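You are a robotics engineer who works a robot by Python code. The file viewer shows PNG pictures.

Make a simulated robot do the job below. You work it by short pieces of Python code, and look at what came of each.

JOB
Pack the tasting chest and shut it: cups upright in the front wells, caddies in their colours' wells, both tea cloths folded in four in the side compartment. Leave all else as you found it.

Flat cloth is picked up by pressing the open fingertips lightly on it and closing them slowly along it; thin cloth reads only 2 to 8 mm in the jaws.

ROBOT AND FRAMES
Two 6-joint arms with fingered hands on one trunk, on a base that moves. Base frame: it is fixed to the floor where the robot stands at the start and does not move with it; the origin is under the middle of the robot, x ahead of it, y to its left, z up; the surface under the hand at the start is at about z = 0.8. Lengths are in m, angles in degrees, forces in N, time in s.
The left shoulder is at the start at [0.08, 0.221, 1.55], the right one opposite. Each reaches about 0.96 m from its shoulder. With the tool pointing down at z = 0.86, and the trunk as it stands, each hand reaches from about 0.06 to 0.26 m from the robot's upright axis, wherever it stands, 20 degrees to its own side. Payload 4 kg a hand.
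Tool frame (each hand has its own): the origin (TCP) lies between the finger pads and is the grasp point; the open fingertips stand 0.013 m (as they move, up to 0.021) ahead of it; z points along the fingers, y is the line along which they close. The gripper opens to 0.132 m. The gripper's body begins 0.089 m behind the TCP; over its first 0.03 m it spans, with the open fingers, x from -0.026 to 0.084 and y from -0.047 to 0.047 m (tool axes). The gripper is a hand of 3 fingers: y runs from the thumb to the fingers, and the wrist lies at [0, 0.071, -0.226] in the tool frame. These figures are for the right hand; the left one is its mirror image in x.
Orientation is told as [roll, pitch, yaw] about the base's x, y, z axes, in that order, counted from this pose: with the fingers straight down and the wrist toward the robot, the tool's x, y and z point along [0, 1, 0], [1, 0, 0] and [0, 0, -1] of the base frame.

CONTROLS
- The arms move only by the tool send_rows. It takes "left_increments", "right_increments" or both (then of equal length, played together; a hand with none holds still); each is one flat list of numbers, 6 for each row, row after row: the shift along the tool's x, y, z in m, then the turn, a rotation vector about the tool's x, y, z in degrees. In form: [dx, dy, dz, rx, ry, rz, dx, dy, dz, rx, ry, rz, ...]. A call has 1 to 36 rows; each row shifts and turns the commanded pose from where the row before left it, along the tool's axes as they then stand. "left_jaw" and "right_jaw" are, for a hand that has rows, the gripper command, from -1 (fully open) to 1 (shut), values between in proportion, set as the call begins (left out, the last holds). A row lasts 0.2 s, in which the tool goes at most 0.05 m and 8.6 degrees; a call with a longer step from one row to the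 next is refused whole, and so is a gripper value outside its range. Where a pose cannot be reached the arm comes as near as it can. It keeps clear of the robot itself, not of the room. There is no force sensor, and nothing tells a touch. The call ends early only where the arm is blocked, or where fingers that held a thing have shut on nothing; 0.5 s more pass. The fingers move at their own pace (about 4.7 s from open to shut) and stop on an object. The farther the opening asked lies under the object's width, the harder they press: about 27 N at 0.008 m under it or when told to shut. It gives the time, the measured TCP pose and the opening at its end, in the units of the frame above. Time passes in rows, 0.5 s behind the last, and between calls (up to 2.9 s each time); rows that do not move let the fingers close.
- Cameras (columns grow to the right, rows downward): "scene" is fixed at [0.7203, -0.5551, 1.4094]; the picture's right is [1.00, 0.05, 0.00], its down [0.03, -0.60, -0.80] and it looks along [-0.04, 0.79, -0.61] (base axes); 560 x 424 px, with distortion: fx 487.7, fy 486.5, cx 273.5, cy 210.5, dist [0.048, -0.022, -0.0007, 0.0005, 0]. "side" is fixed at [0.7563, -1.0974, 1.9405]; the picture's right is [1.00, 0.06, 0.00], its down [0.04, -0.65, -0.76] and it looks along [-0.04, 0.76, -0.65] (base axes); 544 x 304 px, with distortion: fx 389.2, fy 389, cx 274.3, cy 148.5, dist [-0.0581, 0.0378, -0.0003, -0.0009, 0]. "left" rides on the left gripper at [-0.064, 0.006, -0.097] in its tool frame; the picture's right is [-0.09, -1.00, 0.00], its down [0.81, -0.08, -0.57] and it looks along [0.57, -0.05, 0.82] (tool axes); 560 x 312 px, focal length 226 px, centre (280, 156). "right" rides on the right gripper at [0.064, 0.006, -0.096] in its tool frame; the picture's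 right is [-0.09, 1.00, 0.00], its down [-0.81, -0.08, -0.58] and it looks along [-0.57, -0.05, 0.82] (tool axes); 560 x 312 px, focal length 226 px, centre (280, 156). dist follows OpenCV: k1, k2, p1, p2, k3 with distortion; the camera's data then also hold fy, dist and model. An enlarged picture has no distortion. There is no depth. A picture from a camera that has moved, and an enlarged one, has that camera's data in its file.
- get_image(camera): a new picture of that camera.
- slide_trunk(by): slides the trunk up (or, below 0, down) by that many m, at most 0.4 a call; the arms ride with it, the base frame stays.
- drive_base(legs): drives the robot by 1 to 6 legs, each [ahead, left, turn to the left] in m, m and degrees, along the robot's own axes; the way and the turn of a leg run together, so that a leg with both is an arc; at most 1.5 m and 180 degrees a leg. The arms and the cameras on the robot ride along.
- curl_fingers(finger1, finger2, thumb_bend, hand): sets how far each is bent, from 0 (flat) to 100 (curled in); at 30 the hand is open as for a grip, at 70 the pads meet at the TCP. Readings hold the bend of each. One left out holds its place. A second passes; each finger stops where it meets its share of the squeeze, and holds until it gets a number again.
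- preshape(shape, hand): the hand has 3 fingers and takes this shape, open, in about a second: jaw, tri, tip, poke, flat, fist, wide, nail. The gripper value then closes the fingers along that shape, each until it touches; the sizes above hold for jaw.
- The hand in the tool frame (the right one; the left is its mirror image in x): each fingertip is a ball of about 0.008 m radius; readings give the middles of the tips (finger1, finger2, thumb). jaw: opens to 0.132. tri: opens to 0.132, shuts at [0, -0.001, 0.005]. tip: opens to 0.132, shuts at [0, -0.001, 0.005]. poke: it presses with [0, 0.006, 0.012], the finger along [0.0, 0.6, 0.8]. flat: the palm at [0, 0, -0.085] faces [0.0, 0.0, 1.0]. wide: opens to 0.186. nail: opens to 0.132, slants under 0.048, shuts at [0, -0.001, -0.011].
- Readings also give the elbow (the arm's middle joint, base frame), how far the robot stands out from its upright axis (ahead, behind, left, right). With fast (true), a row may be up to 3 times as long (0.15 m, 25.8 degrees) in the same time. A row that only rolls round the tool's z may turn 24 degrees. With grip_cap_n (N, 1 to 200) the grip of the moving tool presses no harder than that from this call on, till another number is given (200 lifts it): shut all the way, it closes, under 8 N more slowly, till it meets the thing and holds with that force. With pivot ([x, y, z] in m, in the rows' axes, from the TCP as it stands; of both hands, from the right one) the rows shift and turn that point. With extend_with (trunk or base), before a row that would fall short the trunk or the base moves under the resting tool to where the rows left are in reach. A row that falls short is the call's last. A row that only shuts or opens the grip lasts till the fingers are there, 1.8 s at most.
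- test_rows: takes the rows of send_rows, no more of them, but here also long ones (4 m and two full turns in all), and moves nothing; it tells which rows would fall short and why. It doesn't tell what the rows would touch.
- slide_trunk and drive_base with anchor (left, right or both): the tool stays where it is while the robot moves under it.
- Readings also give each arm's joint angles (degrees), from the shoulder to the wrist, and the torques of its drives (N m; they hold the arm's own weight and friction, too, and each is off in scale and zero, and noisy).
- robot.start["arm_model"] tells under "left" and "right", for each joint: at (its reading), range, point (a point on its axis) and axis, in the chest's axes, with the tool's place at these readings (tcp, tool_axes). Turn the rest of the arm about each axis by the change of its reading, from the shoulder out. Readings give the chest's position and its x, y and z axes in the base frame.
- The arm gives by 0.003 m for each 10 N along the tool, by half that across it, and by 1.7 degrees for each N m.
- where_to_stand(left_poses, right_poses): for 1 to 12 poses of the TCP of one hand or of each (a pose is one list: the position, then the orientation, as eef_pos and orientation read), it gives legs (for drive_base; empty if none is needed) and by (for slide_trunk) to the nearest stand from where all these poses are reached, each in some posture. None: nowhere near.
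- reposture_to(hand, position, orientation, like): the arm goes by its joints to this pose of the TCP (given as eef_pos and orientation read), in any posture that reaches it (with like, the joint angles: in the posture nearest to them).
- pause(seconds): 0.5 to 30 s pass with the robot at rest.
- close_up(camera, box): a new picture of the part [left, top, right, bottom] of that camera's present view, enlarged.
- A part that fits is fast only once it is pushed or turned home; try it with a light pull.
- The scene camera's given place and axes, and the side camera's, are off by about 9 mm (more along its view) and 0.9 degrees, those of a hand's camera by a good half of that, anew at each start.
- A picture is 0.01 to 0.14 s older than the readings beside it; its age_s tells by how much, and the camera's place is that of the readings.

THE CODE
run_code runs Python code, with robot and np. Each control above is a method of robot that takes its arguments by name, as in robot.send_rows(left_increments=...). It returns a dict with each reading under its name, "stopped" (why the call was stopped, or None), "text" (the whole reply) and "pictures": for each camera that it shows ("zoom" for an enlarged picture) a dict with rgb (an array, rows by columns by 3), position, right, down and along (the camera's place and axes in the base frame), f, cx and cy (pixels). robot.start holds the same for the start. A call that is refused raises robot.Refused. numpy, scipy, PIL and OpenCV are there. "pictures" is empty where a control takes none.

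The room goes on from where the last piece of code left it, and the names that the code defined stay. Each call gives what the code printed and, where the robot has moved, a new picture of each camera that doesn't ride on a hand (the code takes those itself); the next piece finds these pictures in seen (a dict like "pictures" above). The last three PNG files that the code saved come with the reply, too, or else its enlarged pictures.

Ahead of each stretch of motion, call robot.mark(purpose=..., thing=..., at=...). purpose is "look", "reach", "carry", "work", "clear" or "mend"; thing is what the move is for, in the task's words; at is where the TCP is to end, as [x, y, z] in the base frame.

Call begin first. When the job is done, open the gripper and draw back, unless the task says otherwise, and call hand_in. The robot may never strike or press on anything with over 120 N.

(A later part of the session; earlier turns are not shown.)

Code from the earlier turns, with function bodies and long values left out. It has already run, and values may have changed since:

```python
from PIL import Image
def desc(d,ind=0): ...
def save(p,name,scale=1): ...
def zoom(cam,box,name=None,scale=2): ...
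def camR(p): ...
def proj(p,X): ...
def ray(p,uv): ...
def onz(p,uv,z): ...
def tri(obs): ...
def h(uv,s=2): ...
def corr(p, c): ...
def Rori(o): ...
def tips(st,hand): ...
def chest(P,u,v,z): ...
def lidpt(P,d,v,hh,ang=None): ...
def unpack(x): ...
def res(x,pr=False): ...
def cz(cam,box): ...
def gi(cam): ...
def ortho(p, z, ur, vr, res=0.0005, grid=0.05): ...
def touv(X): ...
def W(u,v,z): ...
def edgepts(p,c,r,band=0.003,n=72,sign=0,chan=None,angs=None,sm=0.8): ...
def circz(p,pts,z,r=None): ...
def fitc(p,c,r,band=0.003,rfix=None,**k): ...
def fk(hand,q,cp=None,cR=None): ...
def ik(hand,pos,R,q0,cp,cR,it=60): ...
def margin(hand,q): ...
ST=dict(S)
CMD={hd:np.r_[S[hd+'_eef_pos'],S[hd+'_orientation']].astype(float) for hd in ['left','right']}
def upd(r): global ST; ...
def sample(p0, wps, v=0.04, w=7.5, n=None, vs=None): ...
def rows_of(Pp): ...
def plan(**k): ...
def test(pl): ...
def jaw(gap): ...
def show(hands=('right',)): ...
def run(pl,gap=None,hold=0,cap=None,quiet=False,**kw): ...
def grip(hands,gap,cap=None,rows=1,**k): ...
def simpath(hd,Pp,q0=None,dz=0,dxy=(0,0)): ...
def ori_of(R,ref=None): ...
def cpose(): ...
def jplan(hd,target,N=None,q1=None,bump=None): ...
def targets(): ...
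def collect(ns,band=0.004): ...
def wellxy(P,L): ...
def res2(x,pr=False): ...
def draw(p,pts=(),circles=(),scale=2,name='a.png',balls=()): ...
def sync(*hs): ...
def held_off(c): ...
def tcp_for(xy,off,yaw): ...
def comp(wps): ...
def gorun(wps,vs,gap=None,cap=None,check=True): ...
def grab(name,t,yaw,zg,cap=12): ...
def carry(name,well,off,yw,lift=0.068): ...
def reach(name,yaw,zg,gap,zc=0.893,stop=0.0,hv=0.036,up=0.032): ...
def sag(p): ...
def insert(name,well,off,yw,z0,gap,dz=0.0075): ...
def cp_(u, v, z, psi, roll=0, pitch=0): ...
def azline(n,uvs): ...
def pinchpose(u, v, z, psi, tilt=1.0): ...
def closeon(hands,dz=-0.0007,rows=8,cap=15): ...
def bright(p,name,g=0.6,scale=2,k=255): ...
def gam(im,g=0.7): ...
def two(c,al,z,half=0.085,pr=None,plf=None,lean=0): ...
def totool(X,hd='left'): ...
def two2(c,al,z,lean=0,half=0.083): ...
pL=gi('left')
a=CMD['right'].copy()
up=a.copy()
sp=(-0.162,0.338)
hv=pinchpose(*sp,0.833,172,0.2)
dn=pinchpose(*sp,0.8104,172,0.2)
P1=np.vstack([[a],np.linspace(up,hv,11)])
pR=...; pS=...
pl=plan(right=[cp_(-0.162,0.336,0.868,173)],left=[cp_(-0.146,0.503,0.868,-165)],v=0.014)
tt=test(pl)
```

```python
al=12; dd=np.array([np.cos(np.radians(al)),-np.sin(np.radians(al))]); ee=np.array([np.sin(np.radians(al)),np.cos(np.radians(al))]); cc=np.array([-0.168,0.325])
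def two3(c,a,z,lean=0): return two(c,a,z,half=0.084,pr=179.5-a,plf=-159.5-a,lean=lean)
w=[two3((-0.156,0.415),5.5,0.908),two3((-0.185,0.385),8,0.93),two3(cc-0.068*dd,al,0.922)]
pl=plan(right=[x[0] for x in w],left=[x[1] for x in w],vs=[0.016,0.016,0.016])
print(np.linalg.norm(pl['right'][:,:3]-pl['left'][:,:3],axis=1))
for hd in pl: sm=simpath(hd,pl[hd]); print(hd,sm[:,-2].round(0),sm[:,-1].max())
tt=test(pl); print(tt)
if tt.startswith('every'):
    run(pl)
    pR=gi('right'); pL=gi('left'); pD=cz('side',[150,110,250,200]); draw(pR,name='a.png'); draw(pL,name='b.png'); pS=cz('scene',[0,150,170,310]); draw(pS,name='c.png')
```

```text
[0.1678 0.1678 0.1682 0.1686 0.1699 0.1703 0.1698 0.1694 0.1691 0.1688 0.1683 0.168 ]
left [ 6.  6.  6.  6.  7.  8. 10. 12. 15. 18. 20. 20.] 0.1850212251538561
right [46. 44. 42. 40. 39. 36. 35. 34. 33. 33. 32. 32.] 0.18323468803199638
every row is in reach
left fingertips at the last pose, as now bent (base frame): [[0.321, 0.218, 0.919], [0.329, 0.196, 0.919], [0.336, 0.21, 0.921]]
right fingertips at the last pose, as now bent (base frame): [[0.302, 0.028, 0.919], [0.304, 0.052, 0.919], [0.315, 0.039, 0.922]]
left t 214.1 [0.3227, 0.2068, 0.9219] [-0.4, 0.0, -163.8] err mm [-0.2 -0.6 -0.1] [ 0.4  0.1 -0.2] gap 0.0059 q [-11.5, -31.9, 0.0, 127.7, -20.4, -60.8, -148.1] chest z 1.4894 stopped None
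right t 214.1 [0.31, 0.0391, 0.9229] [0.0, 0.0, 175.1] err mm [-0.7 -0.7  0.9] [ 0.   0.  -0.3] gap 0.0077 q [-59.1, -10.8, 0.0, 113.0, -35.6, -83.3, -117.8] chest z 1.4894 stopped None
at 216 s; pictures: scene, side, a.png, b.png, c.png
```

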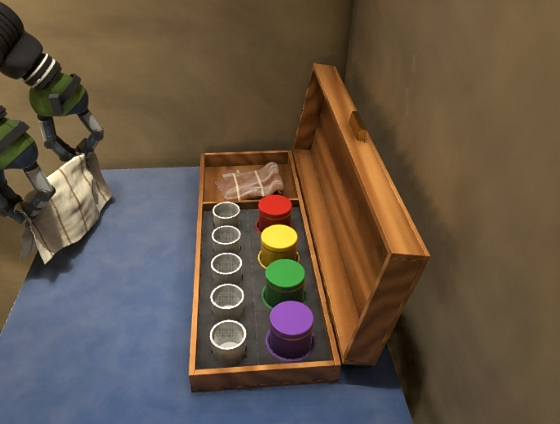

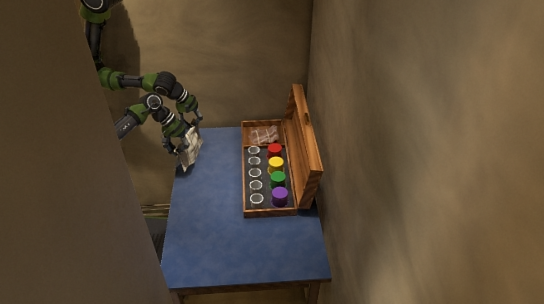

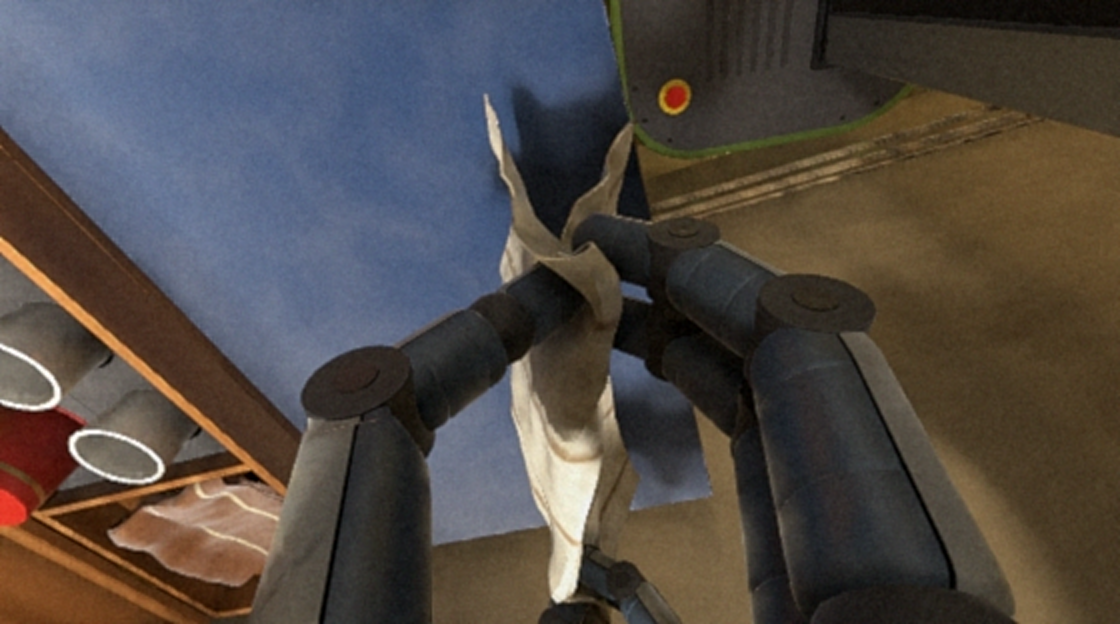

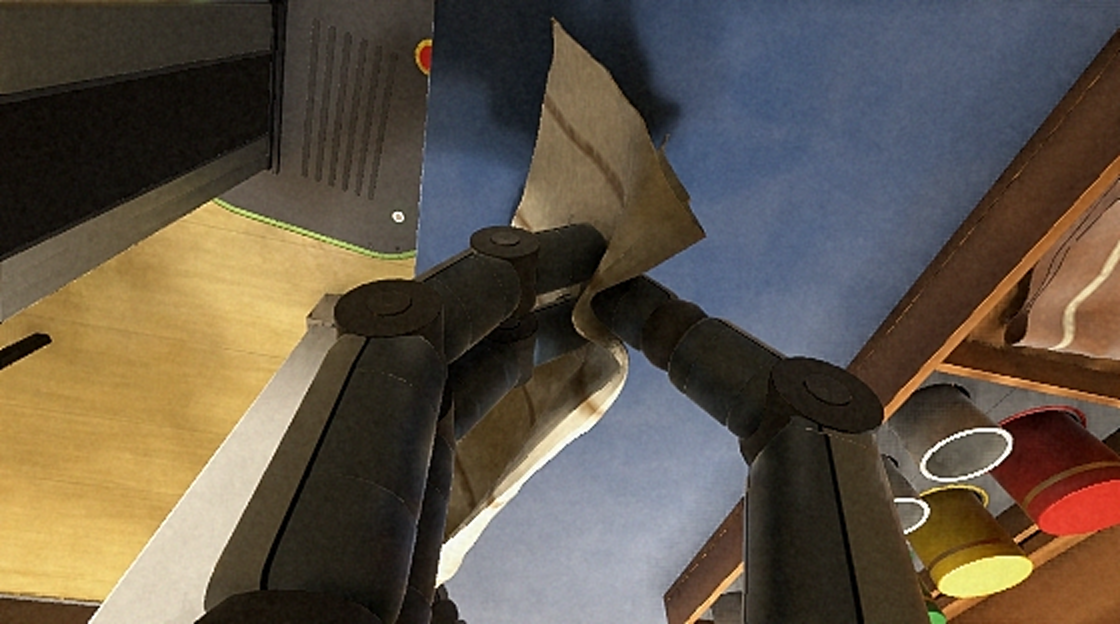

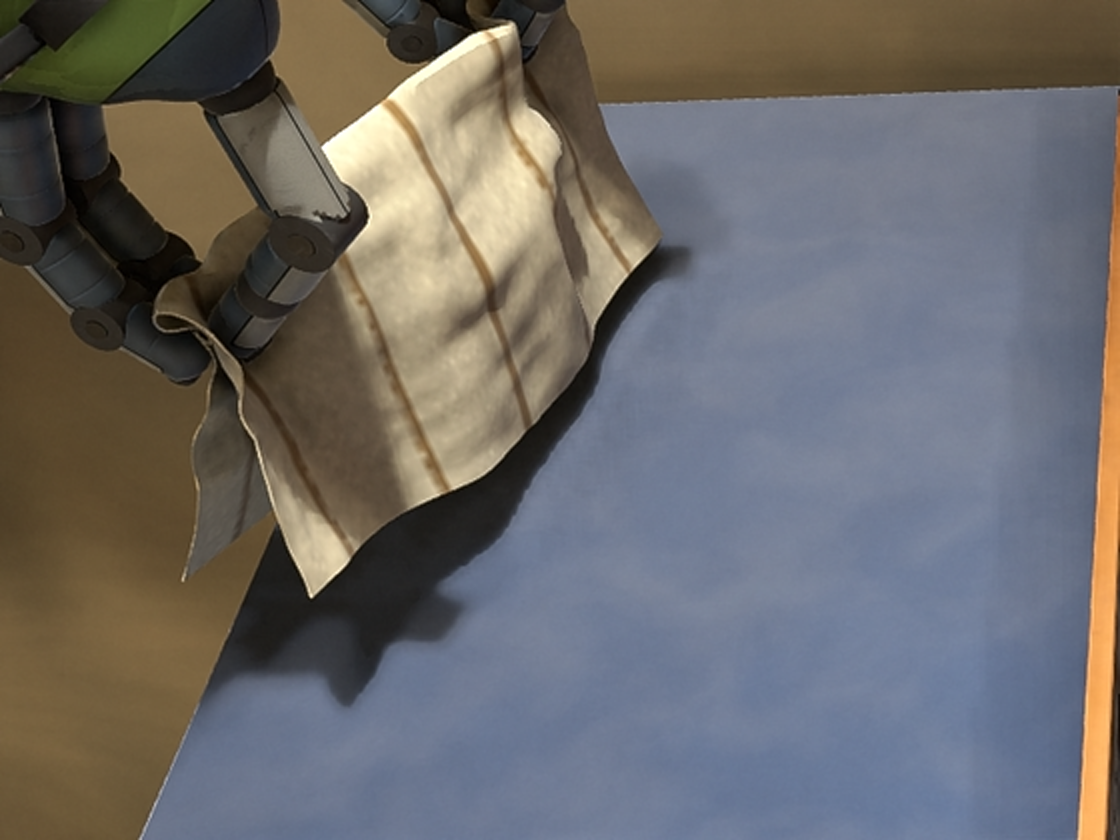

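```python
for nm,ob in {'right back':[(pS,(312,597)),(pR,(486,95))],'right front':[(pS,(183,581)),(pR,(632,124))],'left back':[(pS,(660,238)),(pL,(667,135))],'left front':[(pL,(553,18)),(pR,(637,487))],'mid back':[(pS,(590,345)),(pR,(514,400))]}.items():
    X,e=tri([(p,h(uv)) for p,uv in ob]); q=touv(X)-(cc-0.068*dd); print(nm,'s,e',round(q@dd,4),round(q@ee,4),'z',round(X[2],4),e)
draw(pD,name='a.png')
```

```text
right back s,e 0.0263 -0.1226 z 0.8496 [array([-0.7,  0.5]), array([-0.4,  0.7])]
right front s,e -0.028 -0.105 z 0.8341 [array([ 1.9, -0.8]), array([ 1. , -1.2])]
left back s,e 0.0348 0.1184 z 0.8131 [array([ 0.8, -0.3]), array([-0.6,  0.1])]
left front s,e -0.0286 0.1368 z 0.8364 [array([1.8, 0.8]), array([ 1. , -0.1])]
mid back s,e 0.044 0.0401 z 0.8301 [array([ 2.2, -8.5]), array([ 0.4, -5.3])]
at 216 s; pictures: a.png
```

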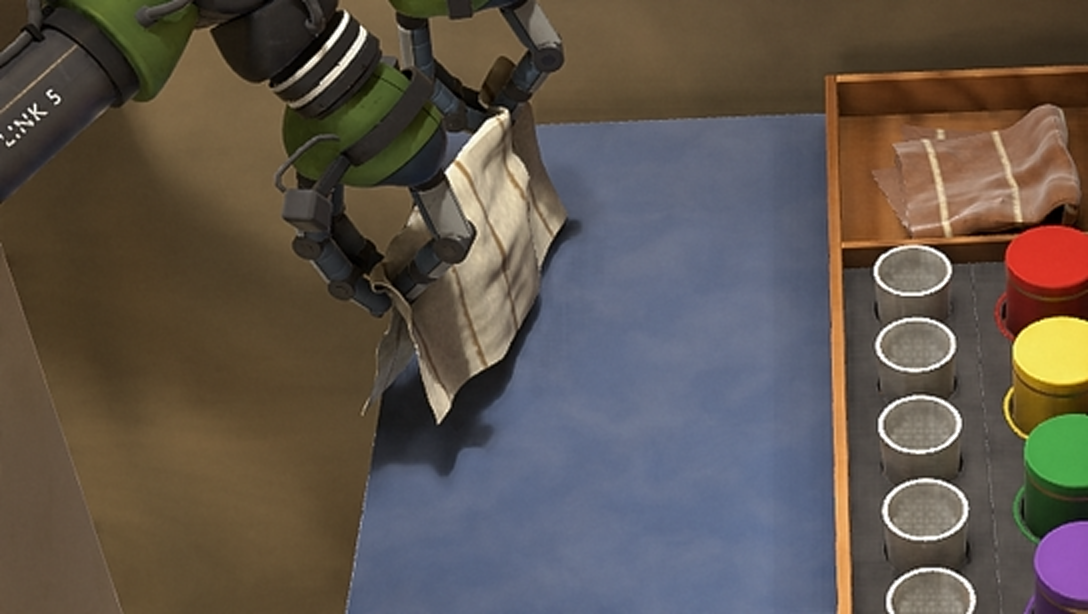

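```python
w=[]
for s,z,l,dr in [(-0.070,0.924,26,0.016),(-0.045,0.908,30,0.02),(-0.015,0.888,30,0.018),(0.02,0.858,28,0.008),(0.048,0.834,25,0.002),(0.060,0.826,22,0)]:
    r_,l_=two3(cc+s*dd,al,z,l); r_[2]-=dr; w.append((r_,l_))
pl=plan(right=[x[0] for x in w],left=[x[1] for x in w],v=0.015)
for hd in pl: sm=simpath(hd,pl[hd]); print(hd,sm[:,-2].round(0),sm[:,-1].max())
tt=test(pl); print(tt)
if tt.startswith('every'):
    robot.mark(purpose='work',thing='white tea cloth',at=pl['right'][-1][:3].tolist())
    run(pl)
    draw(gi('right'),name='a.png'); draw(gi('left'),name='b.png'); draw(cz('scene',[30,160,220,310]),name='c.png')
```

```text
left [20. 19. 15. 13. 11. 10. 10. 10. 10. 10. 10. 11. 11. 12. 12. 13. 14. 15.] 0.19903654732995665
right [32. 30. 27. 25. 23. 23. 24. 25. 26. 28. 29. 31. 33. 33. 33. 33. 33. 33.] 0.06098487669093599
every row is in reach
left fingertips at the last pose, as now bent (base frame): [[0.448, 0.21, 0.824], [0.455, 0.187, 0.82], [0.462, 0.201, 0.82]]
right fingertips at the last pose, as now bent (base frame): [[0.429, 0.018, 0.826], [0.431, 0.042, 0.826], [0.442, 0.029, 0.825]]
left t 220.8 [0.4502, 0.1984, 0.8258] [-8.3, -20.6, -163.2] err mm [-0.3  0.3 -0.2] [ 0.4  0.1 -0.3] gap 0.0059 q [-7.4, 2.3, 0.0, 84.7, -14.6, -72.0, -157.3] chest z 1.4894 stopped None
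right t 220.8 [0.4377, 0.0294, 0.8267] [0.5, -21.9, 174.2] err mm [-0.7 -1.2  0.7] [-0.1 -0.1 -0.2] gap 0.0077 q [-33.7, 11.5, 0.0, 73.7, -12.4, -71.6, -138.2] chest z 1.4894 stopped None
at 221 s; pictures: scene, side, a.png, b.png, c.png
```

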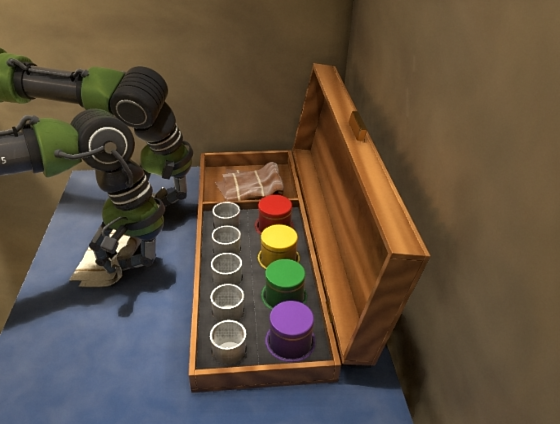

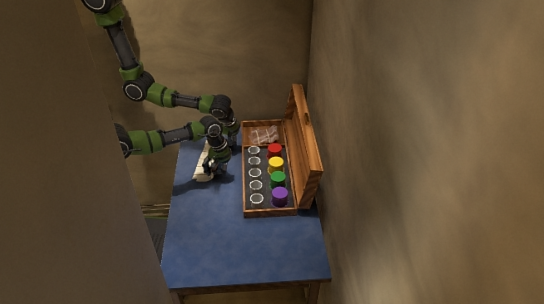

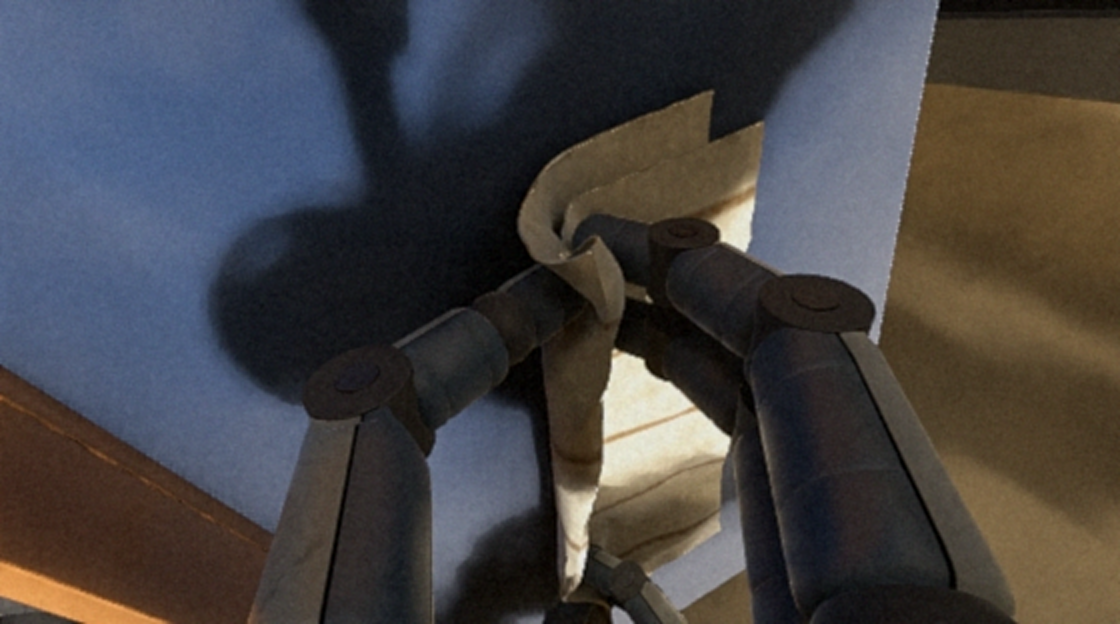

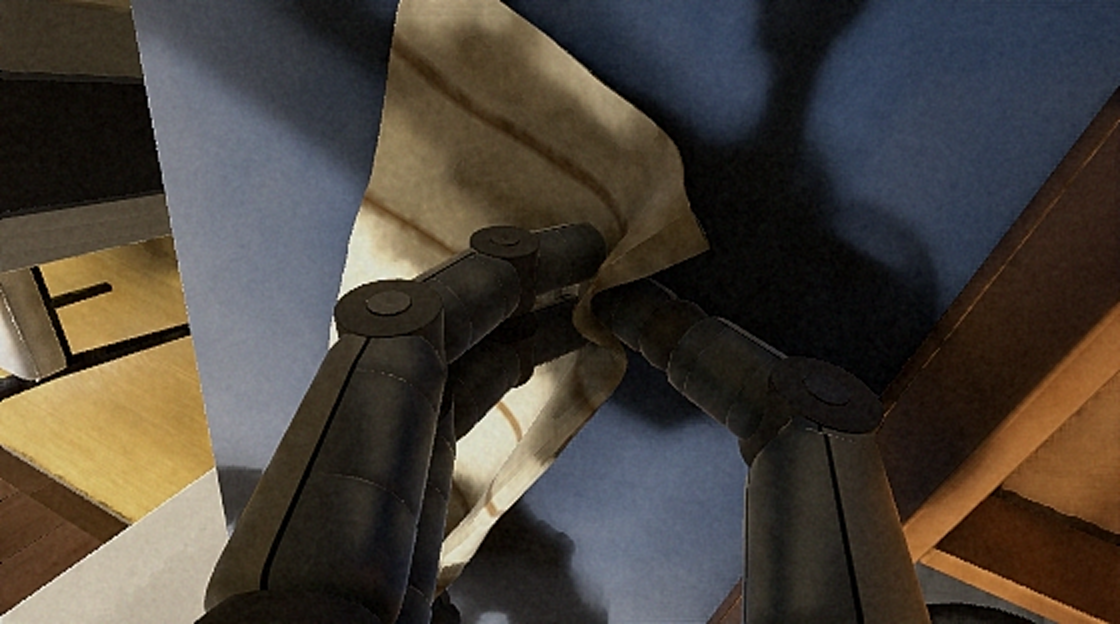

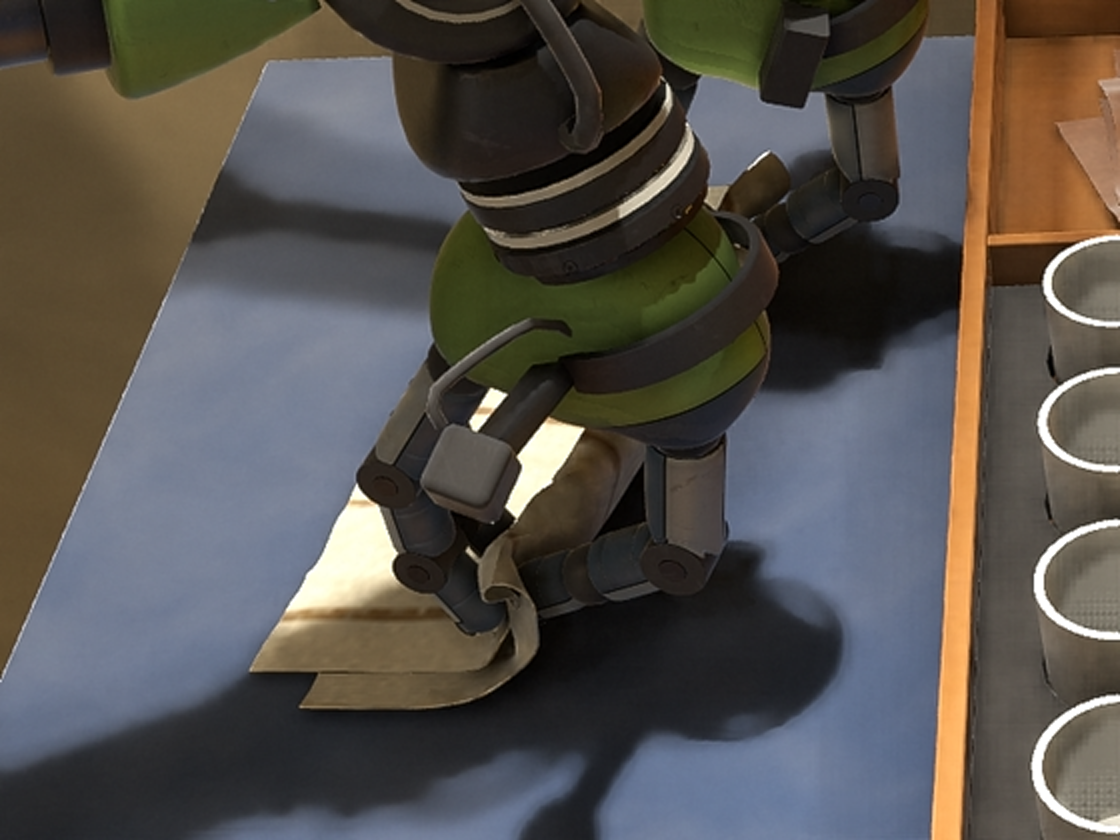

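```python
show(['left','right'])
p=gi('scene'); bright(p,'s.png',0.8)
```

```text
left t 220.8 [0.4502, 0.1984, 0.8258] [-8.3, -20.6, -163.2] err mm [-0.3  0.3 -0.2] [ 0.4  0.1 -0.3] gap 0.0059 q [-7.4, 2.3, 0.0, 84.7, -14.6, -72.0, -157.3] chest z 1.4894 stopped None
right t 220.8 [0.4377, 0.0294, 0.8267] [0.5, -21.9, 174.2] err mm [-0.7 -1.2  0.7] [-0.1 -0.1 -0.2] gap 0.0077 q [-33.7, 11.5, 0.0, 73.7, -12.4, -71.6, -138.2] chest z 1.4894 stopped None
at 221 s; pictures: s.png
```

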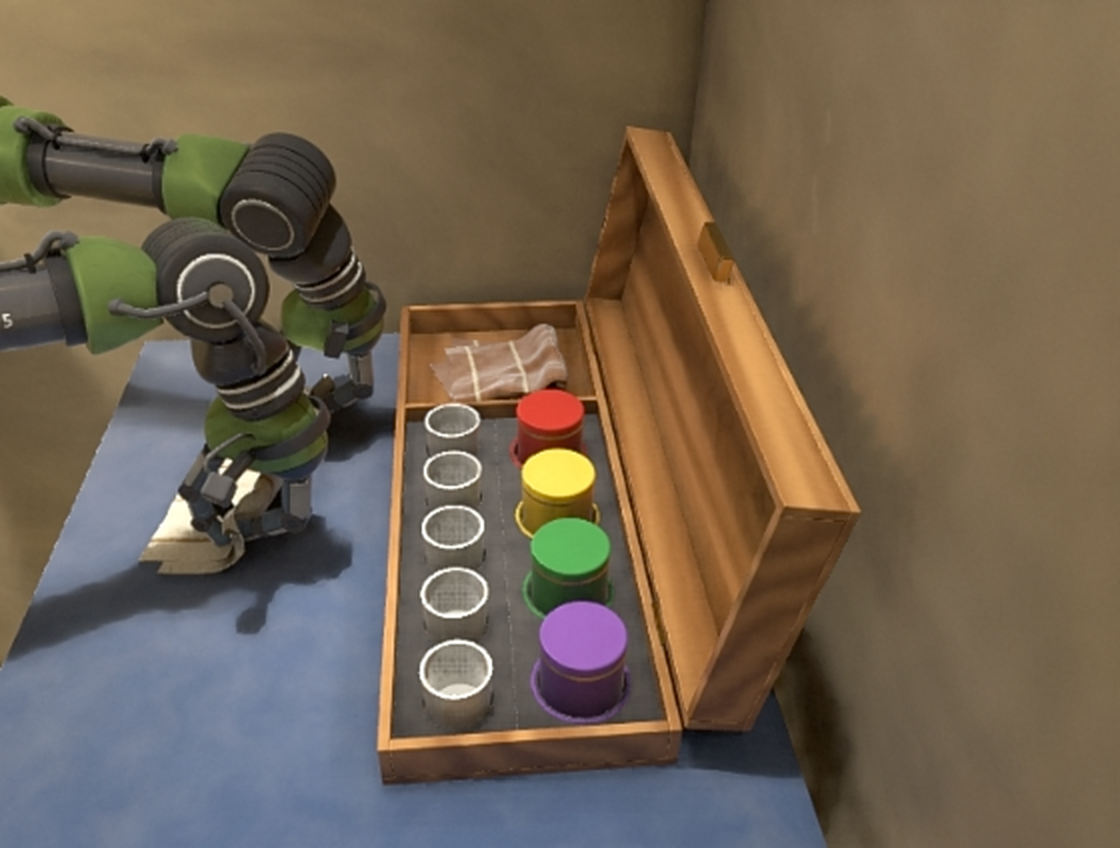

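```python
z=cz('scene',[55,190,195,310]); bright(z,'z.png',0.7)
pl_=gi('left'); pr_=gi('right'); bright(pl_,'l.png',0.7); bright(pr_,'r.png',0.7)
print(dd,ee,cc,al)
for hd in ['left','right']:
    print(hd,[np.round(np.r_[touv(t)],4) for t in tips(ST,hd)] if not isinstance(tips(ST,hd),dict) else tips(ST,hd))
```

```text
[ 0.9781 -0.2079] [0.2079 0.9781] [-0.168  0.325] 12
left [array([-0.0921,  0.4075]), array([-0.089,  0.384]), array([-0.0797,  0.3965])]
right [array([-0.139 ,  0.2195]), array([-0.1315,  0.2425]), array([-0.1228,  0.2289])]
at 221 s; pictures: z.png, l.png, r.png
```

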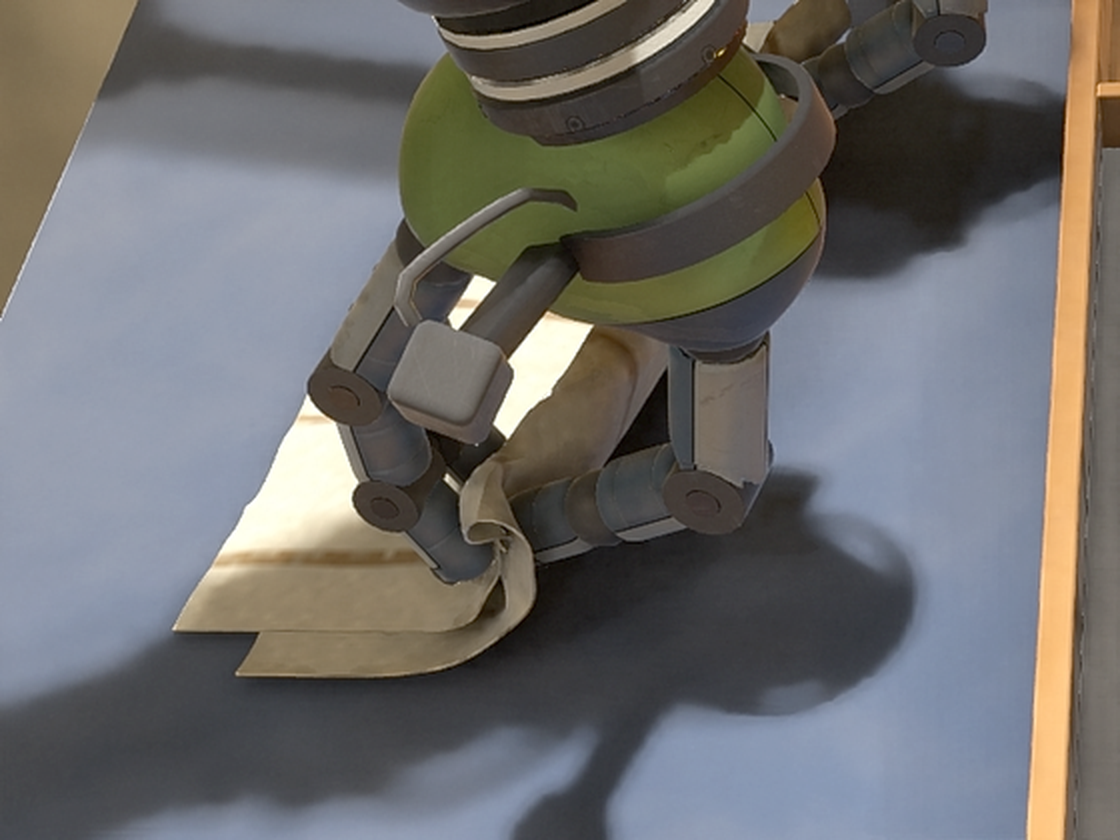

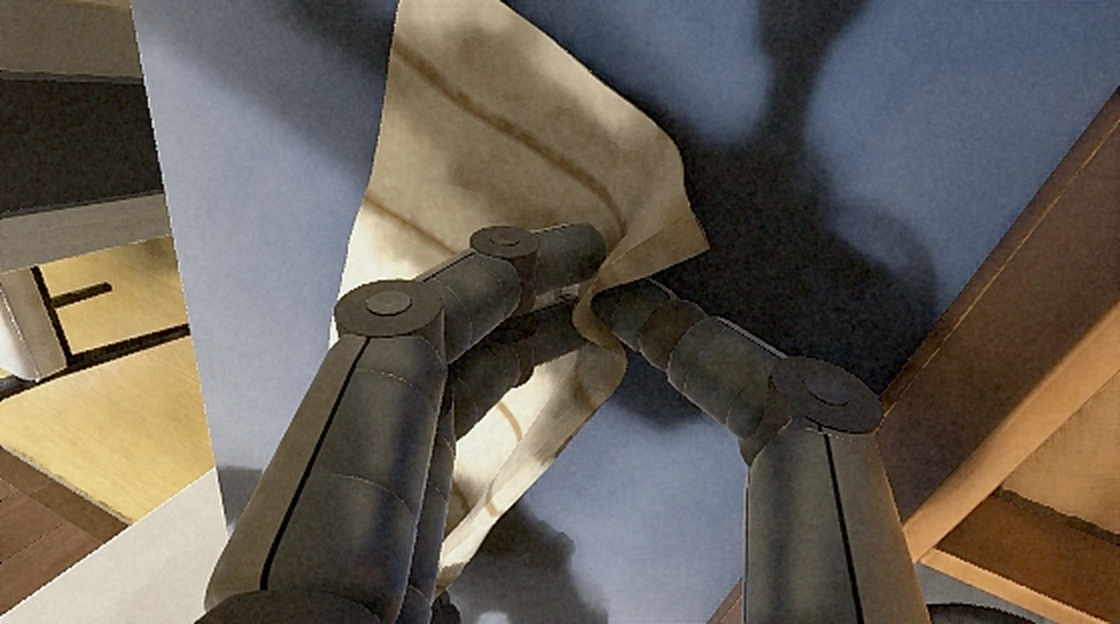

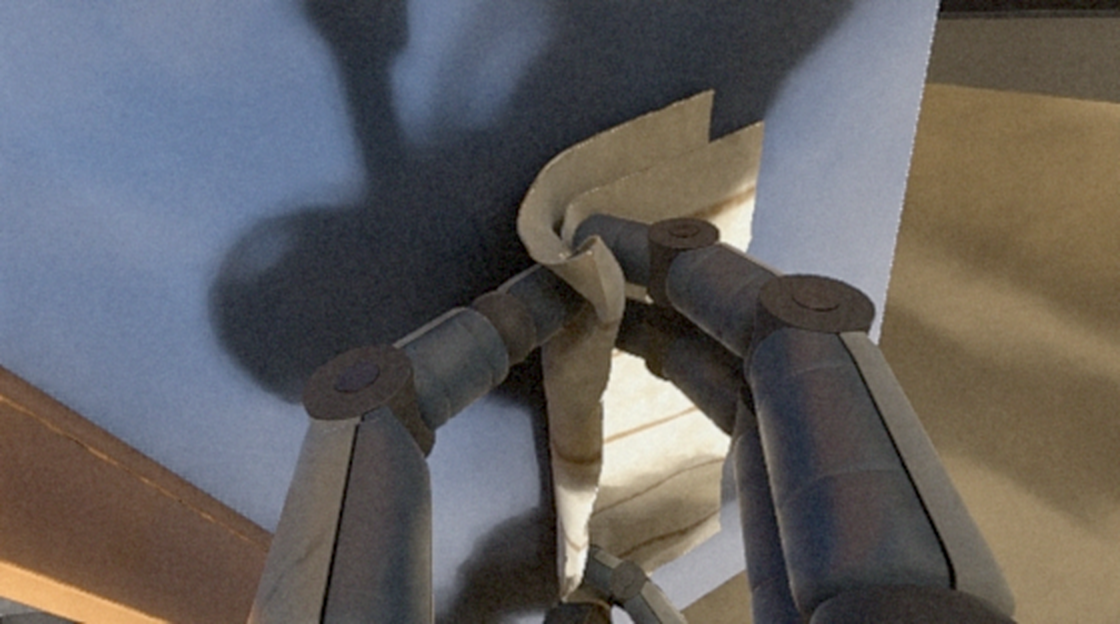

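```python
robot.mark(purpose='clear',thing='white tea cloth',at=[float(x) for x in CMD['left'][:3]])
R1,L1=two3(cc+0.062*dd,al,0.828,14)
pl=plan(left=[L1],right=[R1],n=4)
print(test(pl))
r=run(pl,gap=0.032,hold=2,cap=15)
z=cz('scene',[55,190,195,310]); bright(z,'z.png',0.7)
pl_=gi('left'); pr_=gi('right'); bright(pl_,'l.png',0.7); bright(pr_,'r.png',0.7)
```

```text
every row is in reach
left fingertips at the last pose, as now bent (base frame): [[0.45, 0.21, 0.825], [0.458, 0.187, 0.823], [0.465, 0.201, 0.823]]
right fingertips at the last pose, as now bent (base frame): [[0.43, 0.018, 0.828], [0.433, 0.042, 0.827], [0.445, 0.029, 0.827]]
left t 222.3 [0.4524, 0.198, 0.8272] [-5.3, -13.1, -163.6] err mm [-0.1  0.  -0.8] [ 0.3  0.1 -0.3] gap 0.031 q [-7.7, -2.4, 0.0, 90.4, -16.0, -65.3, -154.5] chest z 1.4894 stopped None
right t 222.3 [0.4396, 0.0299, 0.8285] [0.5, -14.1, 174.8] err mm [-0.8 -0.5  0.5] [-0.3  0.1 -0.1] gap 0.0319 q [-36.4, 7.8, 0.0, 78.9, -18.6, -68.0, -134.5] chest z 1.4894 stopped None
at 222 s; pictures: scene, side, z.png, l.png, r.png
```

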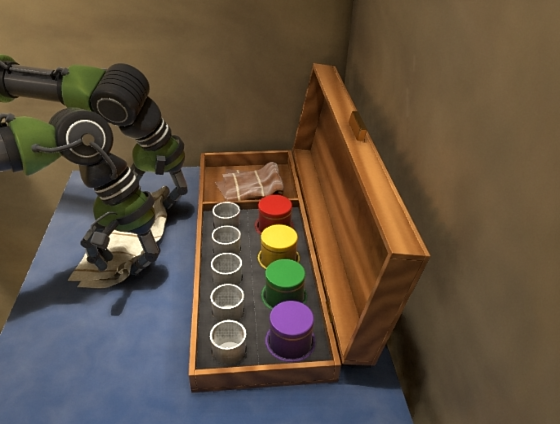

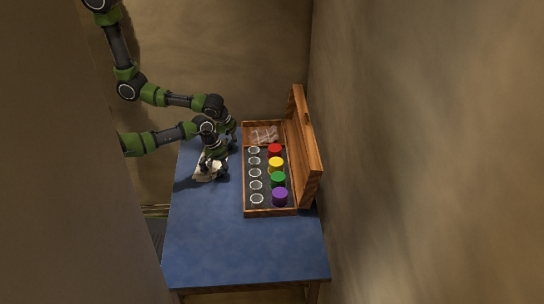

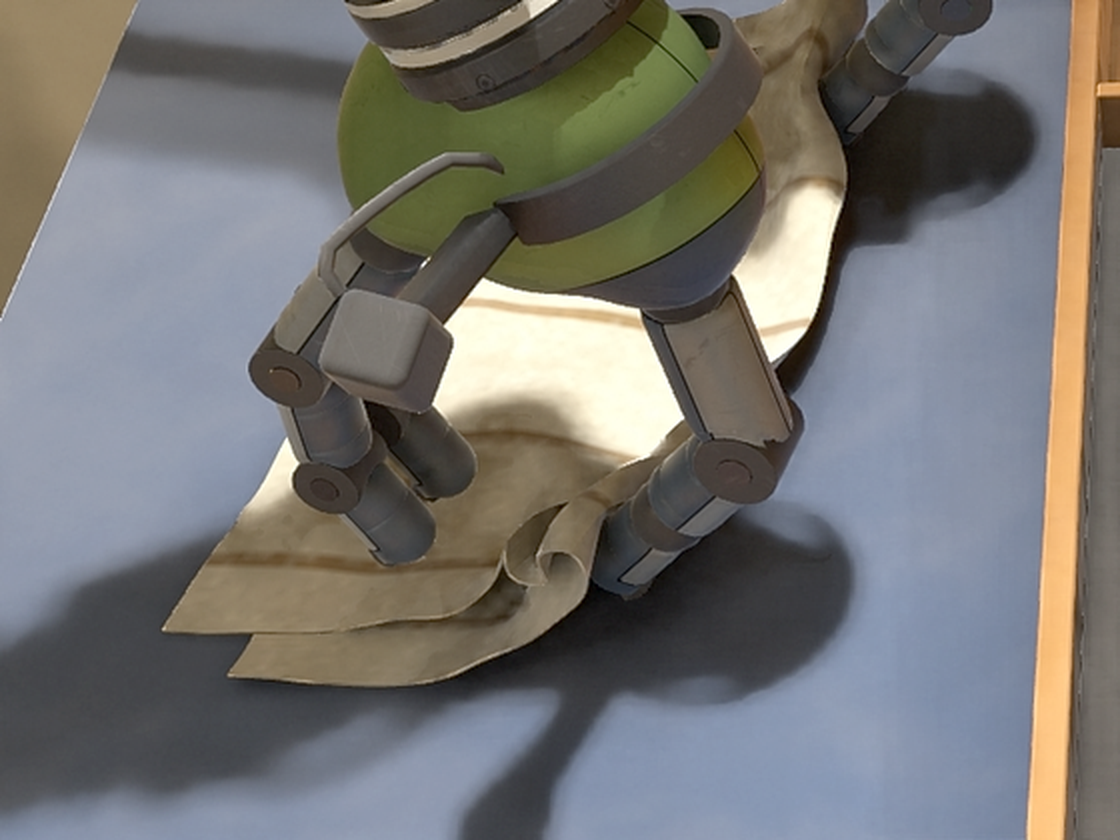

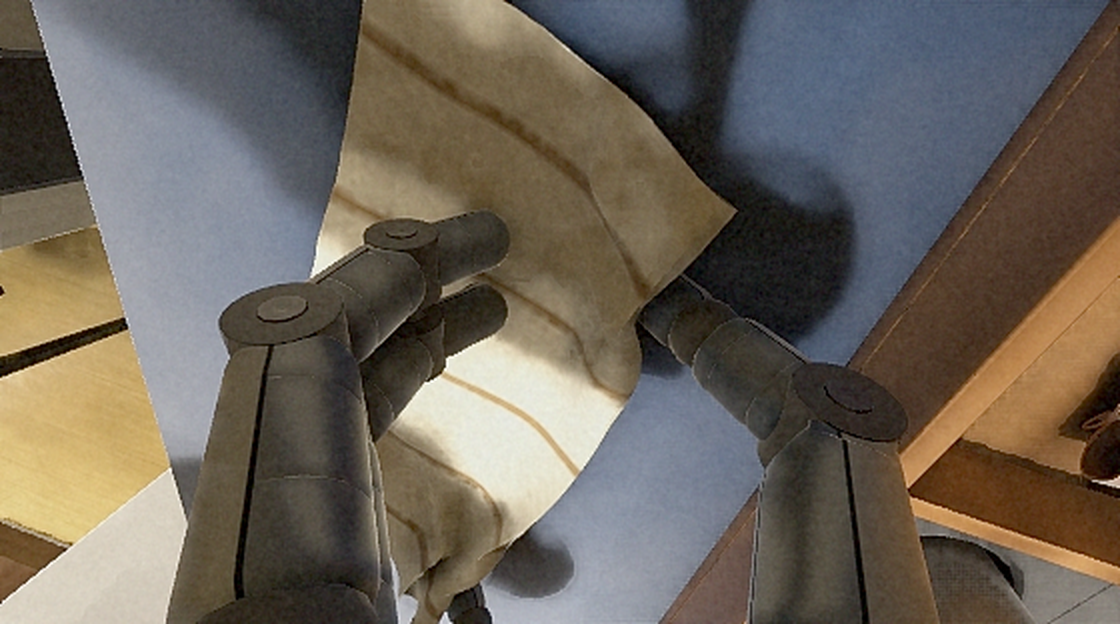

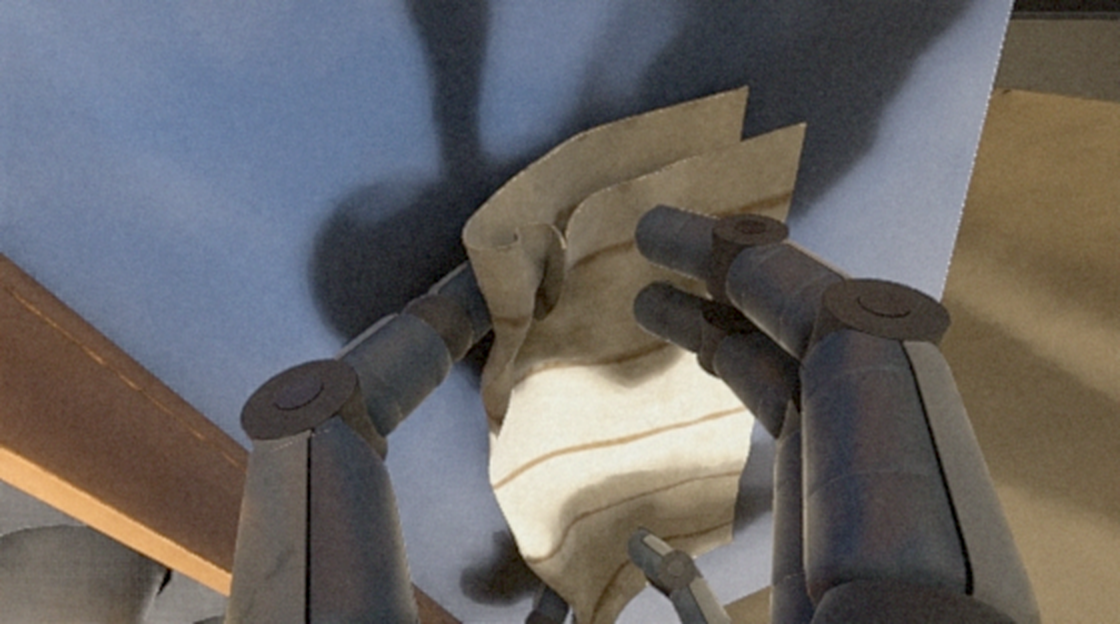

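```python
Ra,_=two3(cc+0.095*dd,al,0.826,4); Rb,_=two3(cc+0.128*dd,al,0.827,-4)
_,La=two3(cc+0.074*dd,al,0.828,4); _,Lb=two3(cc+0.082*dd,al,0.838,-3)
print(touv(Rb[:3]),touv(Lb[:3]))
pl=plan(left=[La,Lb],right=[Ra,Rb],n=6)
print(test(pl)); print(simpath('right',pl['right']).round(0)); print(simpath('left',pl['left']).round(0))
```

```text
[-0.0603  0.2162] [-0.0703  0.3901]
every row is in reach
left fingertips at the last pose, as now bent (base frame): [[0.446, 0.201, 0.831], [0.453, 0.178, 0.832], [0.496, 0.203, 0.835]]
right fingertips at the last pose, as now bent (base frame): [[0.481, 0.014, 0.821], [0.483, 0.038, 0.821], [0.531, 0.022, 0.825]]
[[ -36.    8.    0.   78.  -18.  -67. -135.   37.    0.]
 [ -36.    8.    0.   78.  -20.  -65. -134.   38.    0.]
 [ -36.    8.    0.   78.  -23.  -63. -132.   40.    0.]
 [ -37.    8.    0.   77.  -26.  -60. -131.   41.    0.]
 [ -37.    8.    0.   77.  -29.  -57. -129.   43.    0.]
 [ -37.    8.    0.   76.  -32.  -55. -127.   45.    0.]
 [ -36.    8.    0.   75.  -35.  -53. -125.   47.    0.]]
[[  -7.   -2.    0.   90.  -16.  -65. -155.   17.    0.]
 [  -7.   -3.    0.   90.  -16.  -63. -154.   18.    0.]
 [  -7.   -4.    0.   92.  -17.  -60. -153.   19.    0.]
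 [  -8.   -5.    0.   93.  -18.  -57. -151.   21.    0.]
 [  -8.   -7.    0.   94.  -19.  -53. -150.   22.    0.]
 [  -8.   -8.    0.   95.  -20.  -51. -148.   24.    0.]
 [  -8.   -9.    0.   96.  -21.  -49. -147.   25.    0.]]
at 222 s; pictures: scene, side
```

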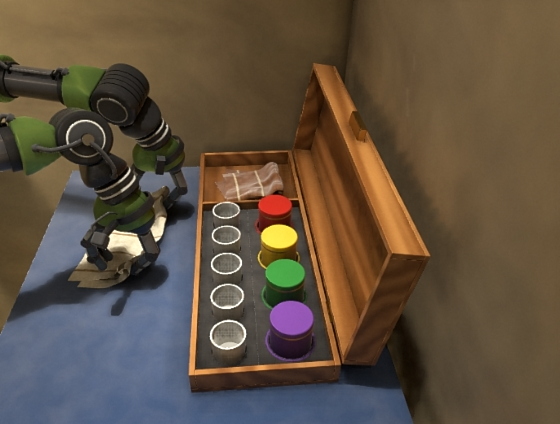

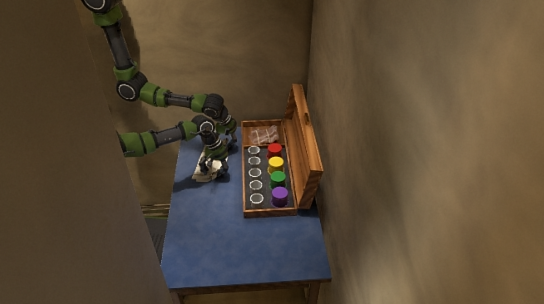

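```python
robot.mark(purpose='clear',thing='white tea cloth',at=[float(x) for x in Rb[:3]])
r=run(pl)
z=cz('scene',[55,180,215,310]); bright(z,'z.png',0.7)
pl_=gi('left'); pr_=gi('right'); bright(pl_,'l.png',0.7); bright(pr_,'r.png',0.7)
```

```text
left t 224.1 [0.4718, 0.1965, 0.8376] [0.6, 2.7, -163.6] err mm [-0.7 -0.1 -0.4] [0.4 0.2 0. ] gap 0.031 q [-8.3, -9.6, 0.0, 97.1, -21.4, -49.3, -146.7] chest z 1.4894 stopped None
right t 224.1 [0.5054, 0.0248, 0.8277] [0.1, 4.1, 175.3] err mm [-0.8 -0.9  0.7] [-0.1 -0.1 -0. ] gap 0.0319 q [-36.8, 7.3, 0.0, 76.6, -35.2, -53.5, -124.9] chest z 1.4894 stopped None
at 224 s; pictures: scene, side, z.png, l.png, r.png
```

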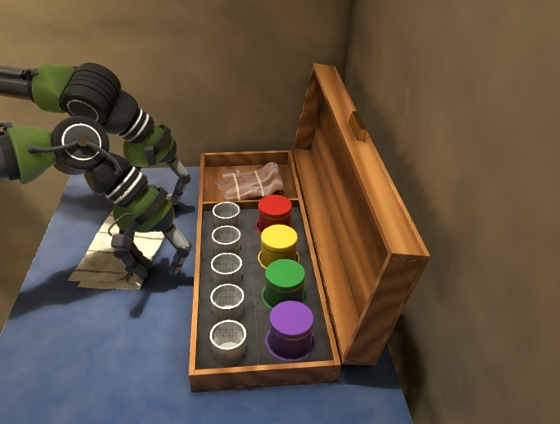

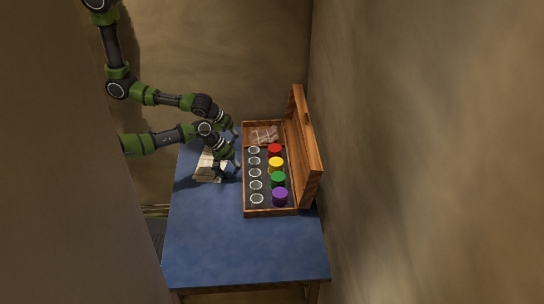

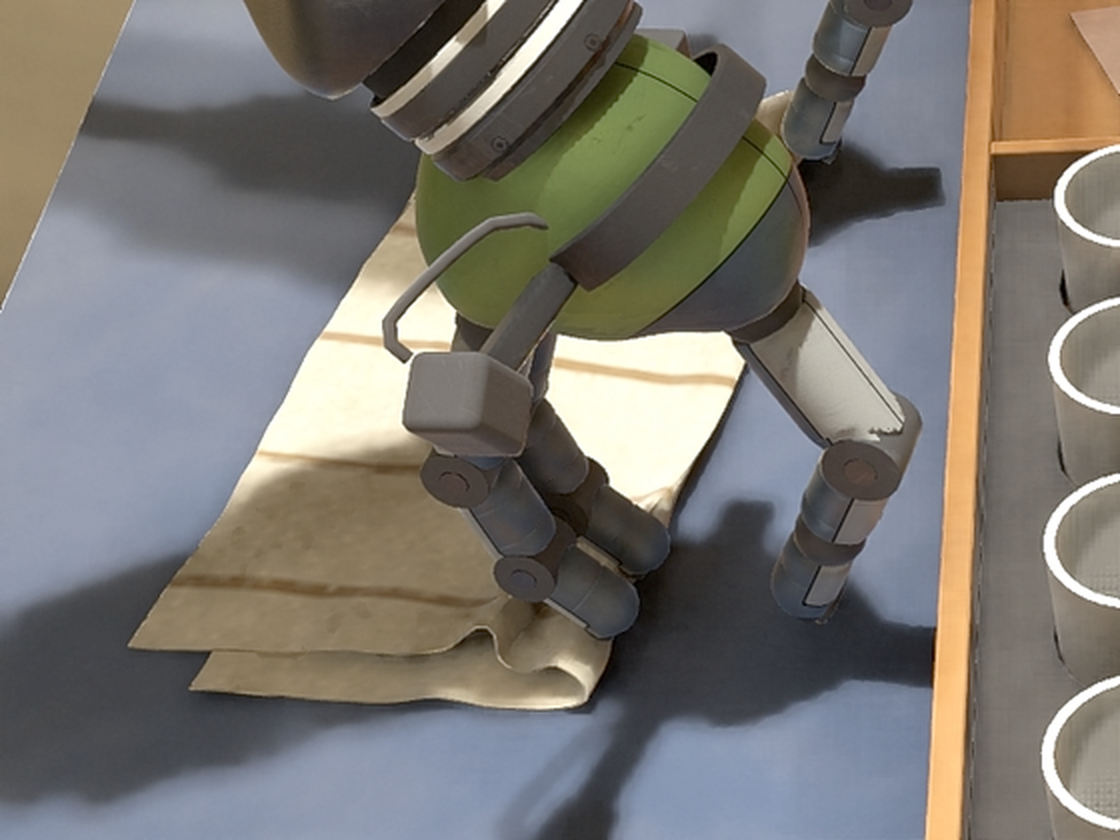

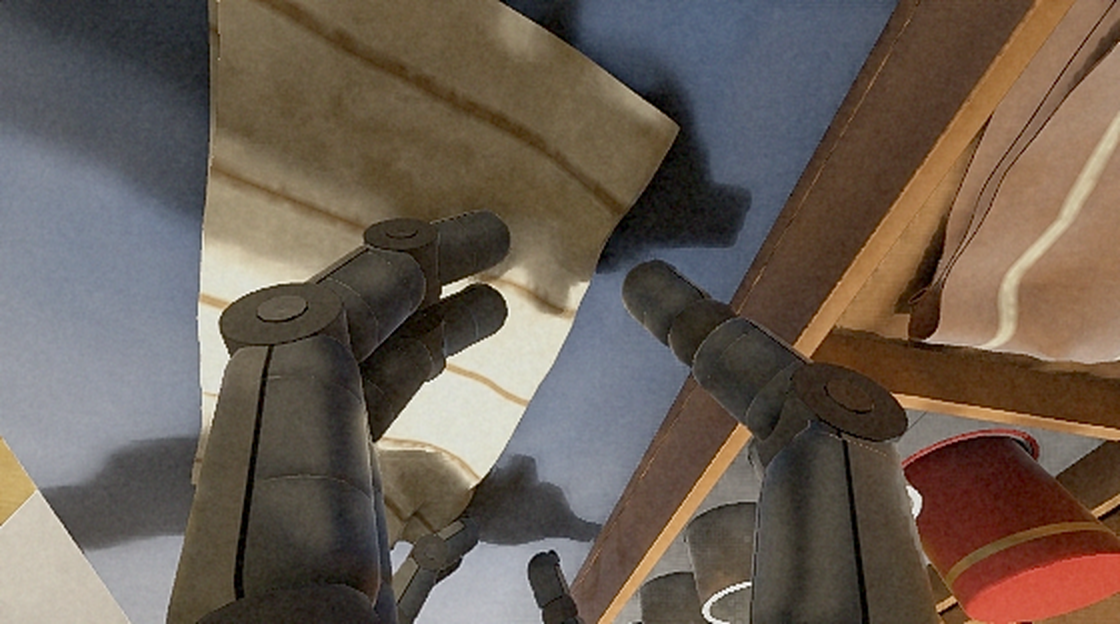

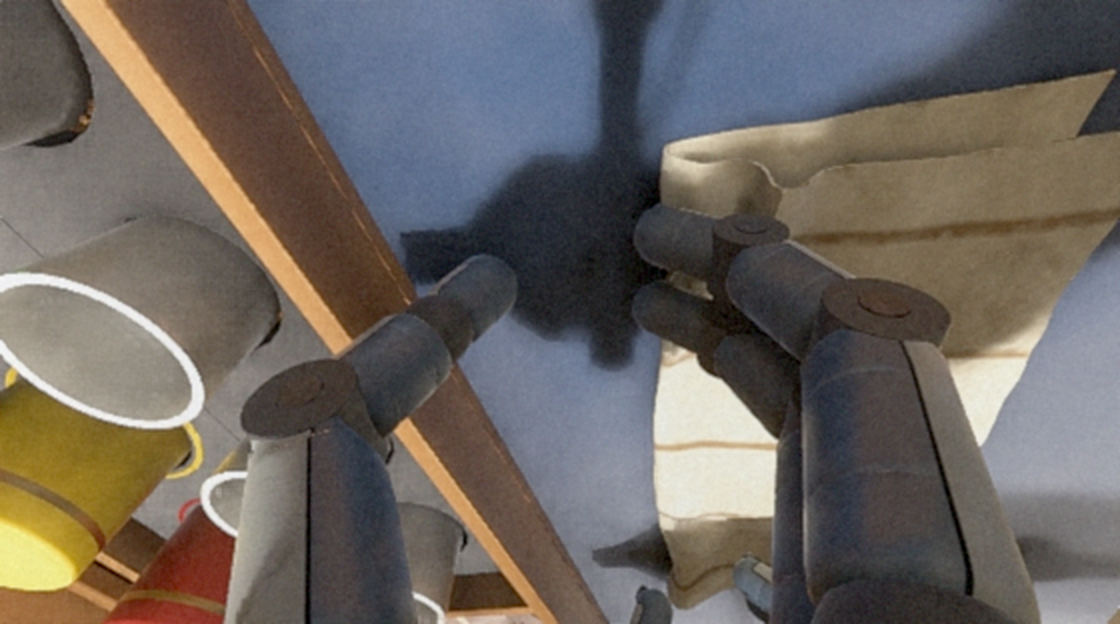

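```python
ps=gi('scene')
a=ortho(z,0.806,(-0.27,0.0),(0.15,0.52),0.0005)
b=ortho(pl_,0.808,(-0.27,0.0),(0.15,0.52),0.0005)
c=ortho(pr_,0.808,(-0.27,0.0),(0.15,0.52),0.0005)
Image.fromarray(gam(a)).save('a.png'); Image.fromarray(gam(b)).save('b.png'); Image.fromarray(gam(c)).save('c.png')
```

```text
at 224 s; pictures: a.png, b.png, c.png
```

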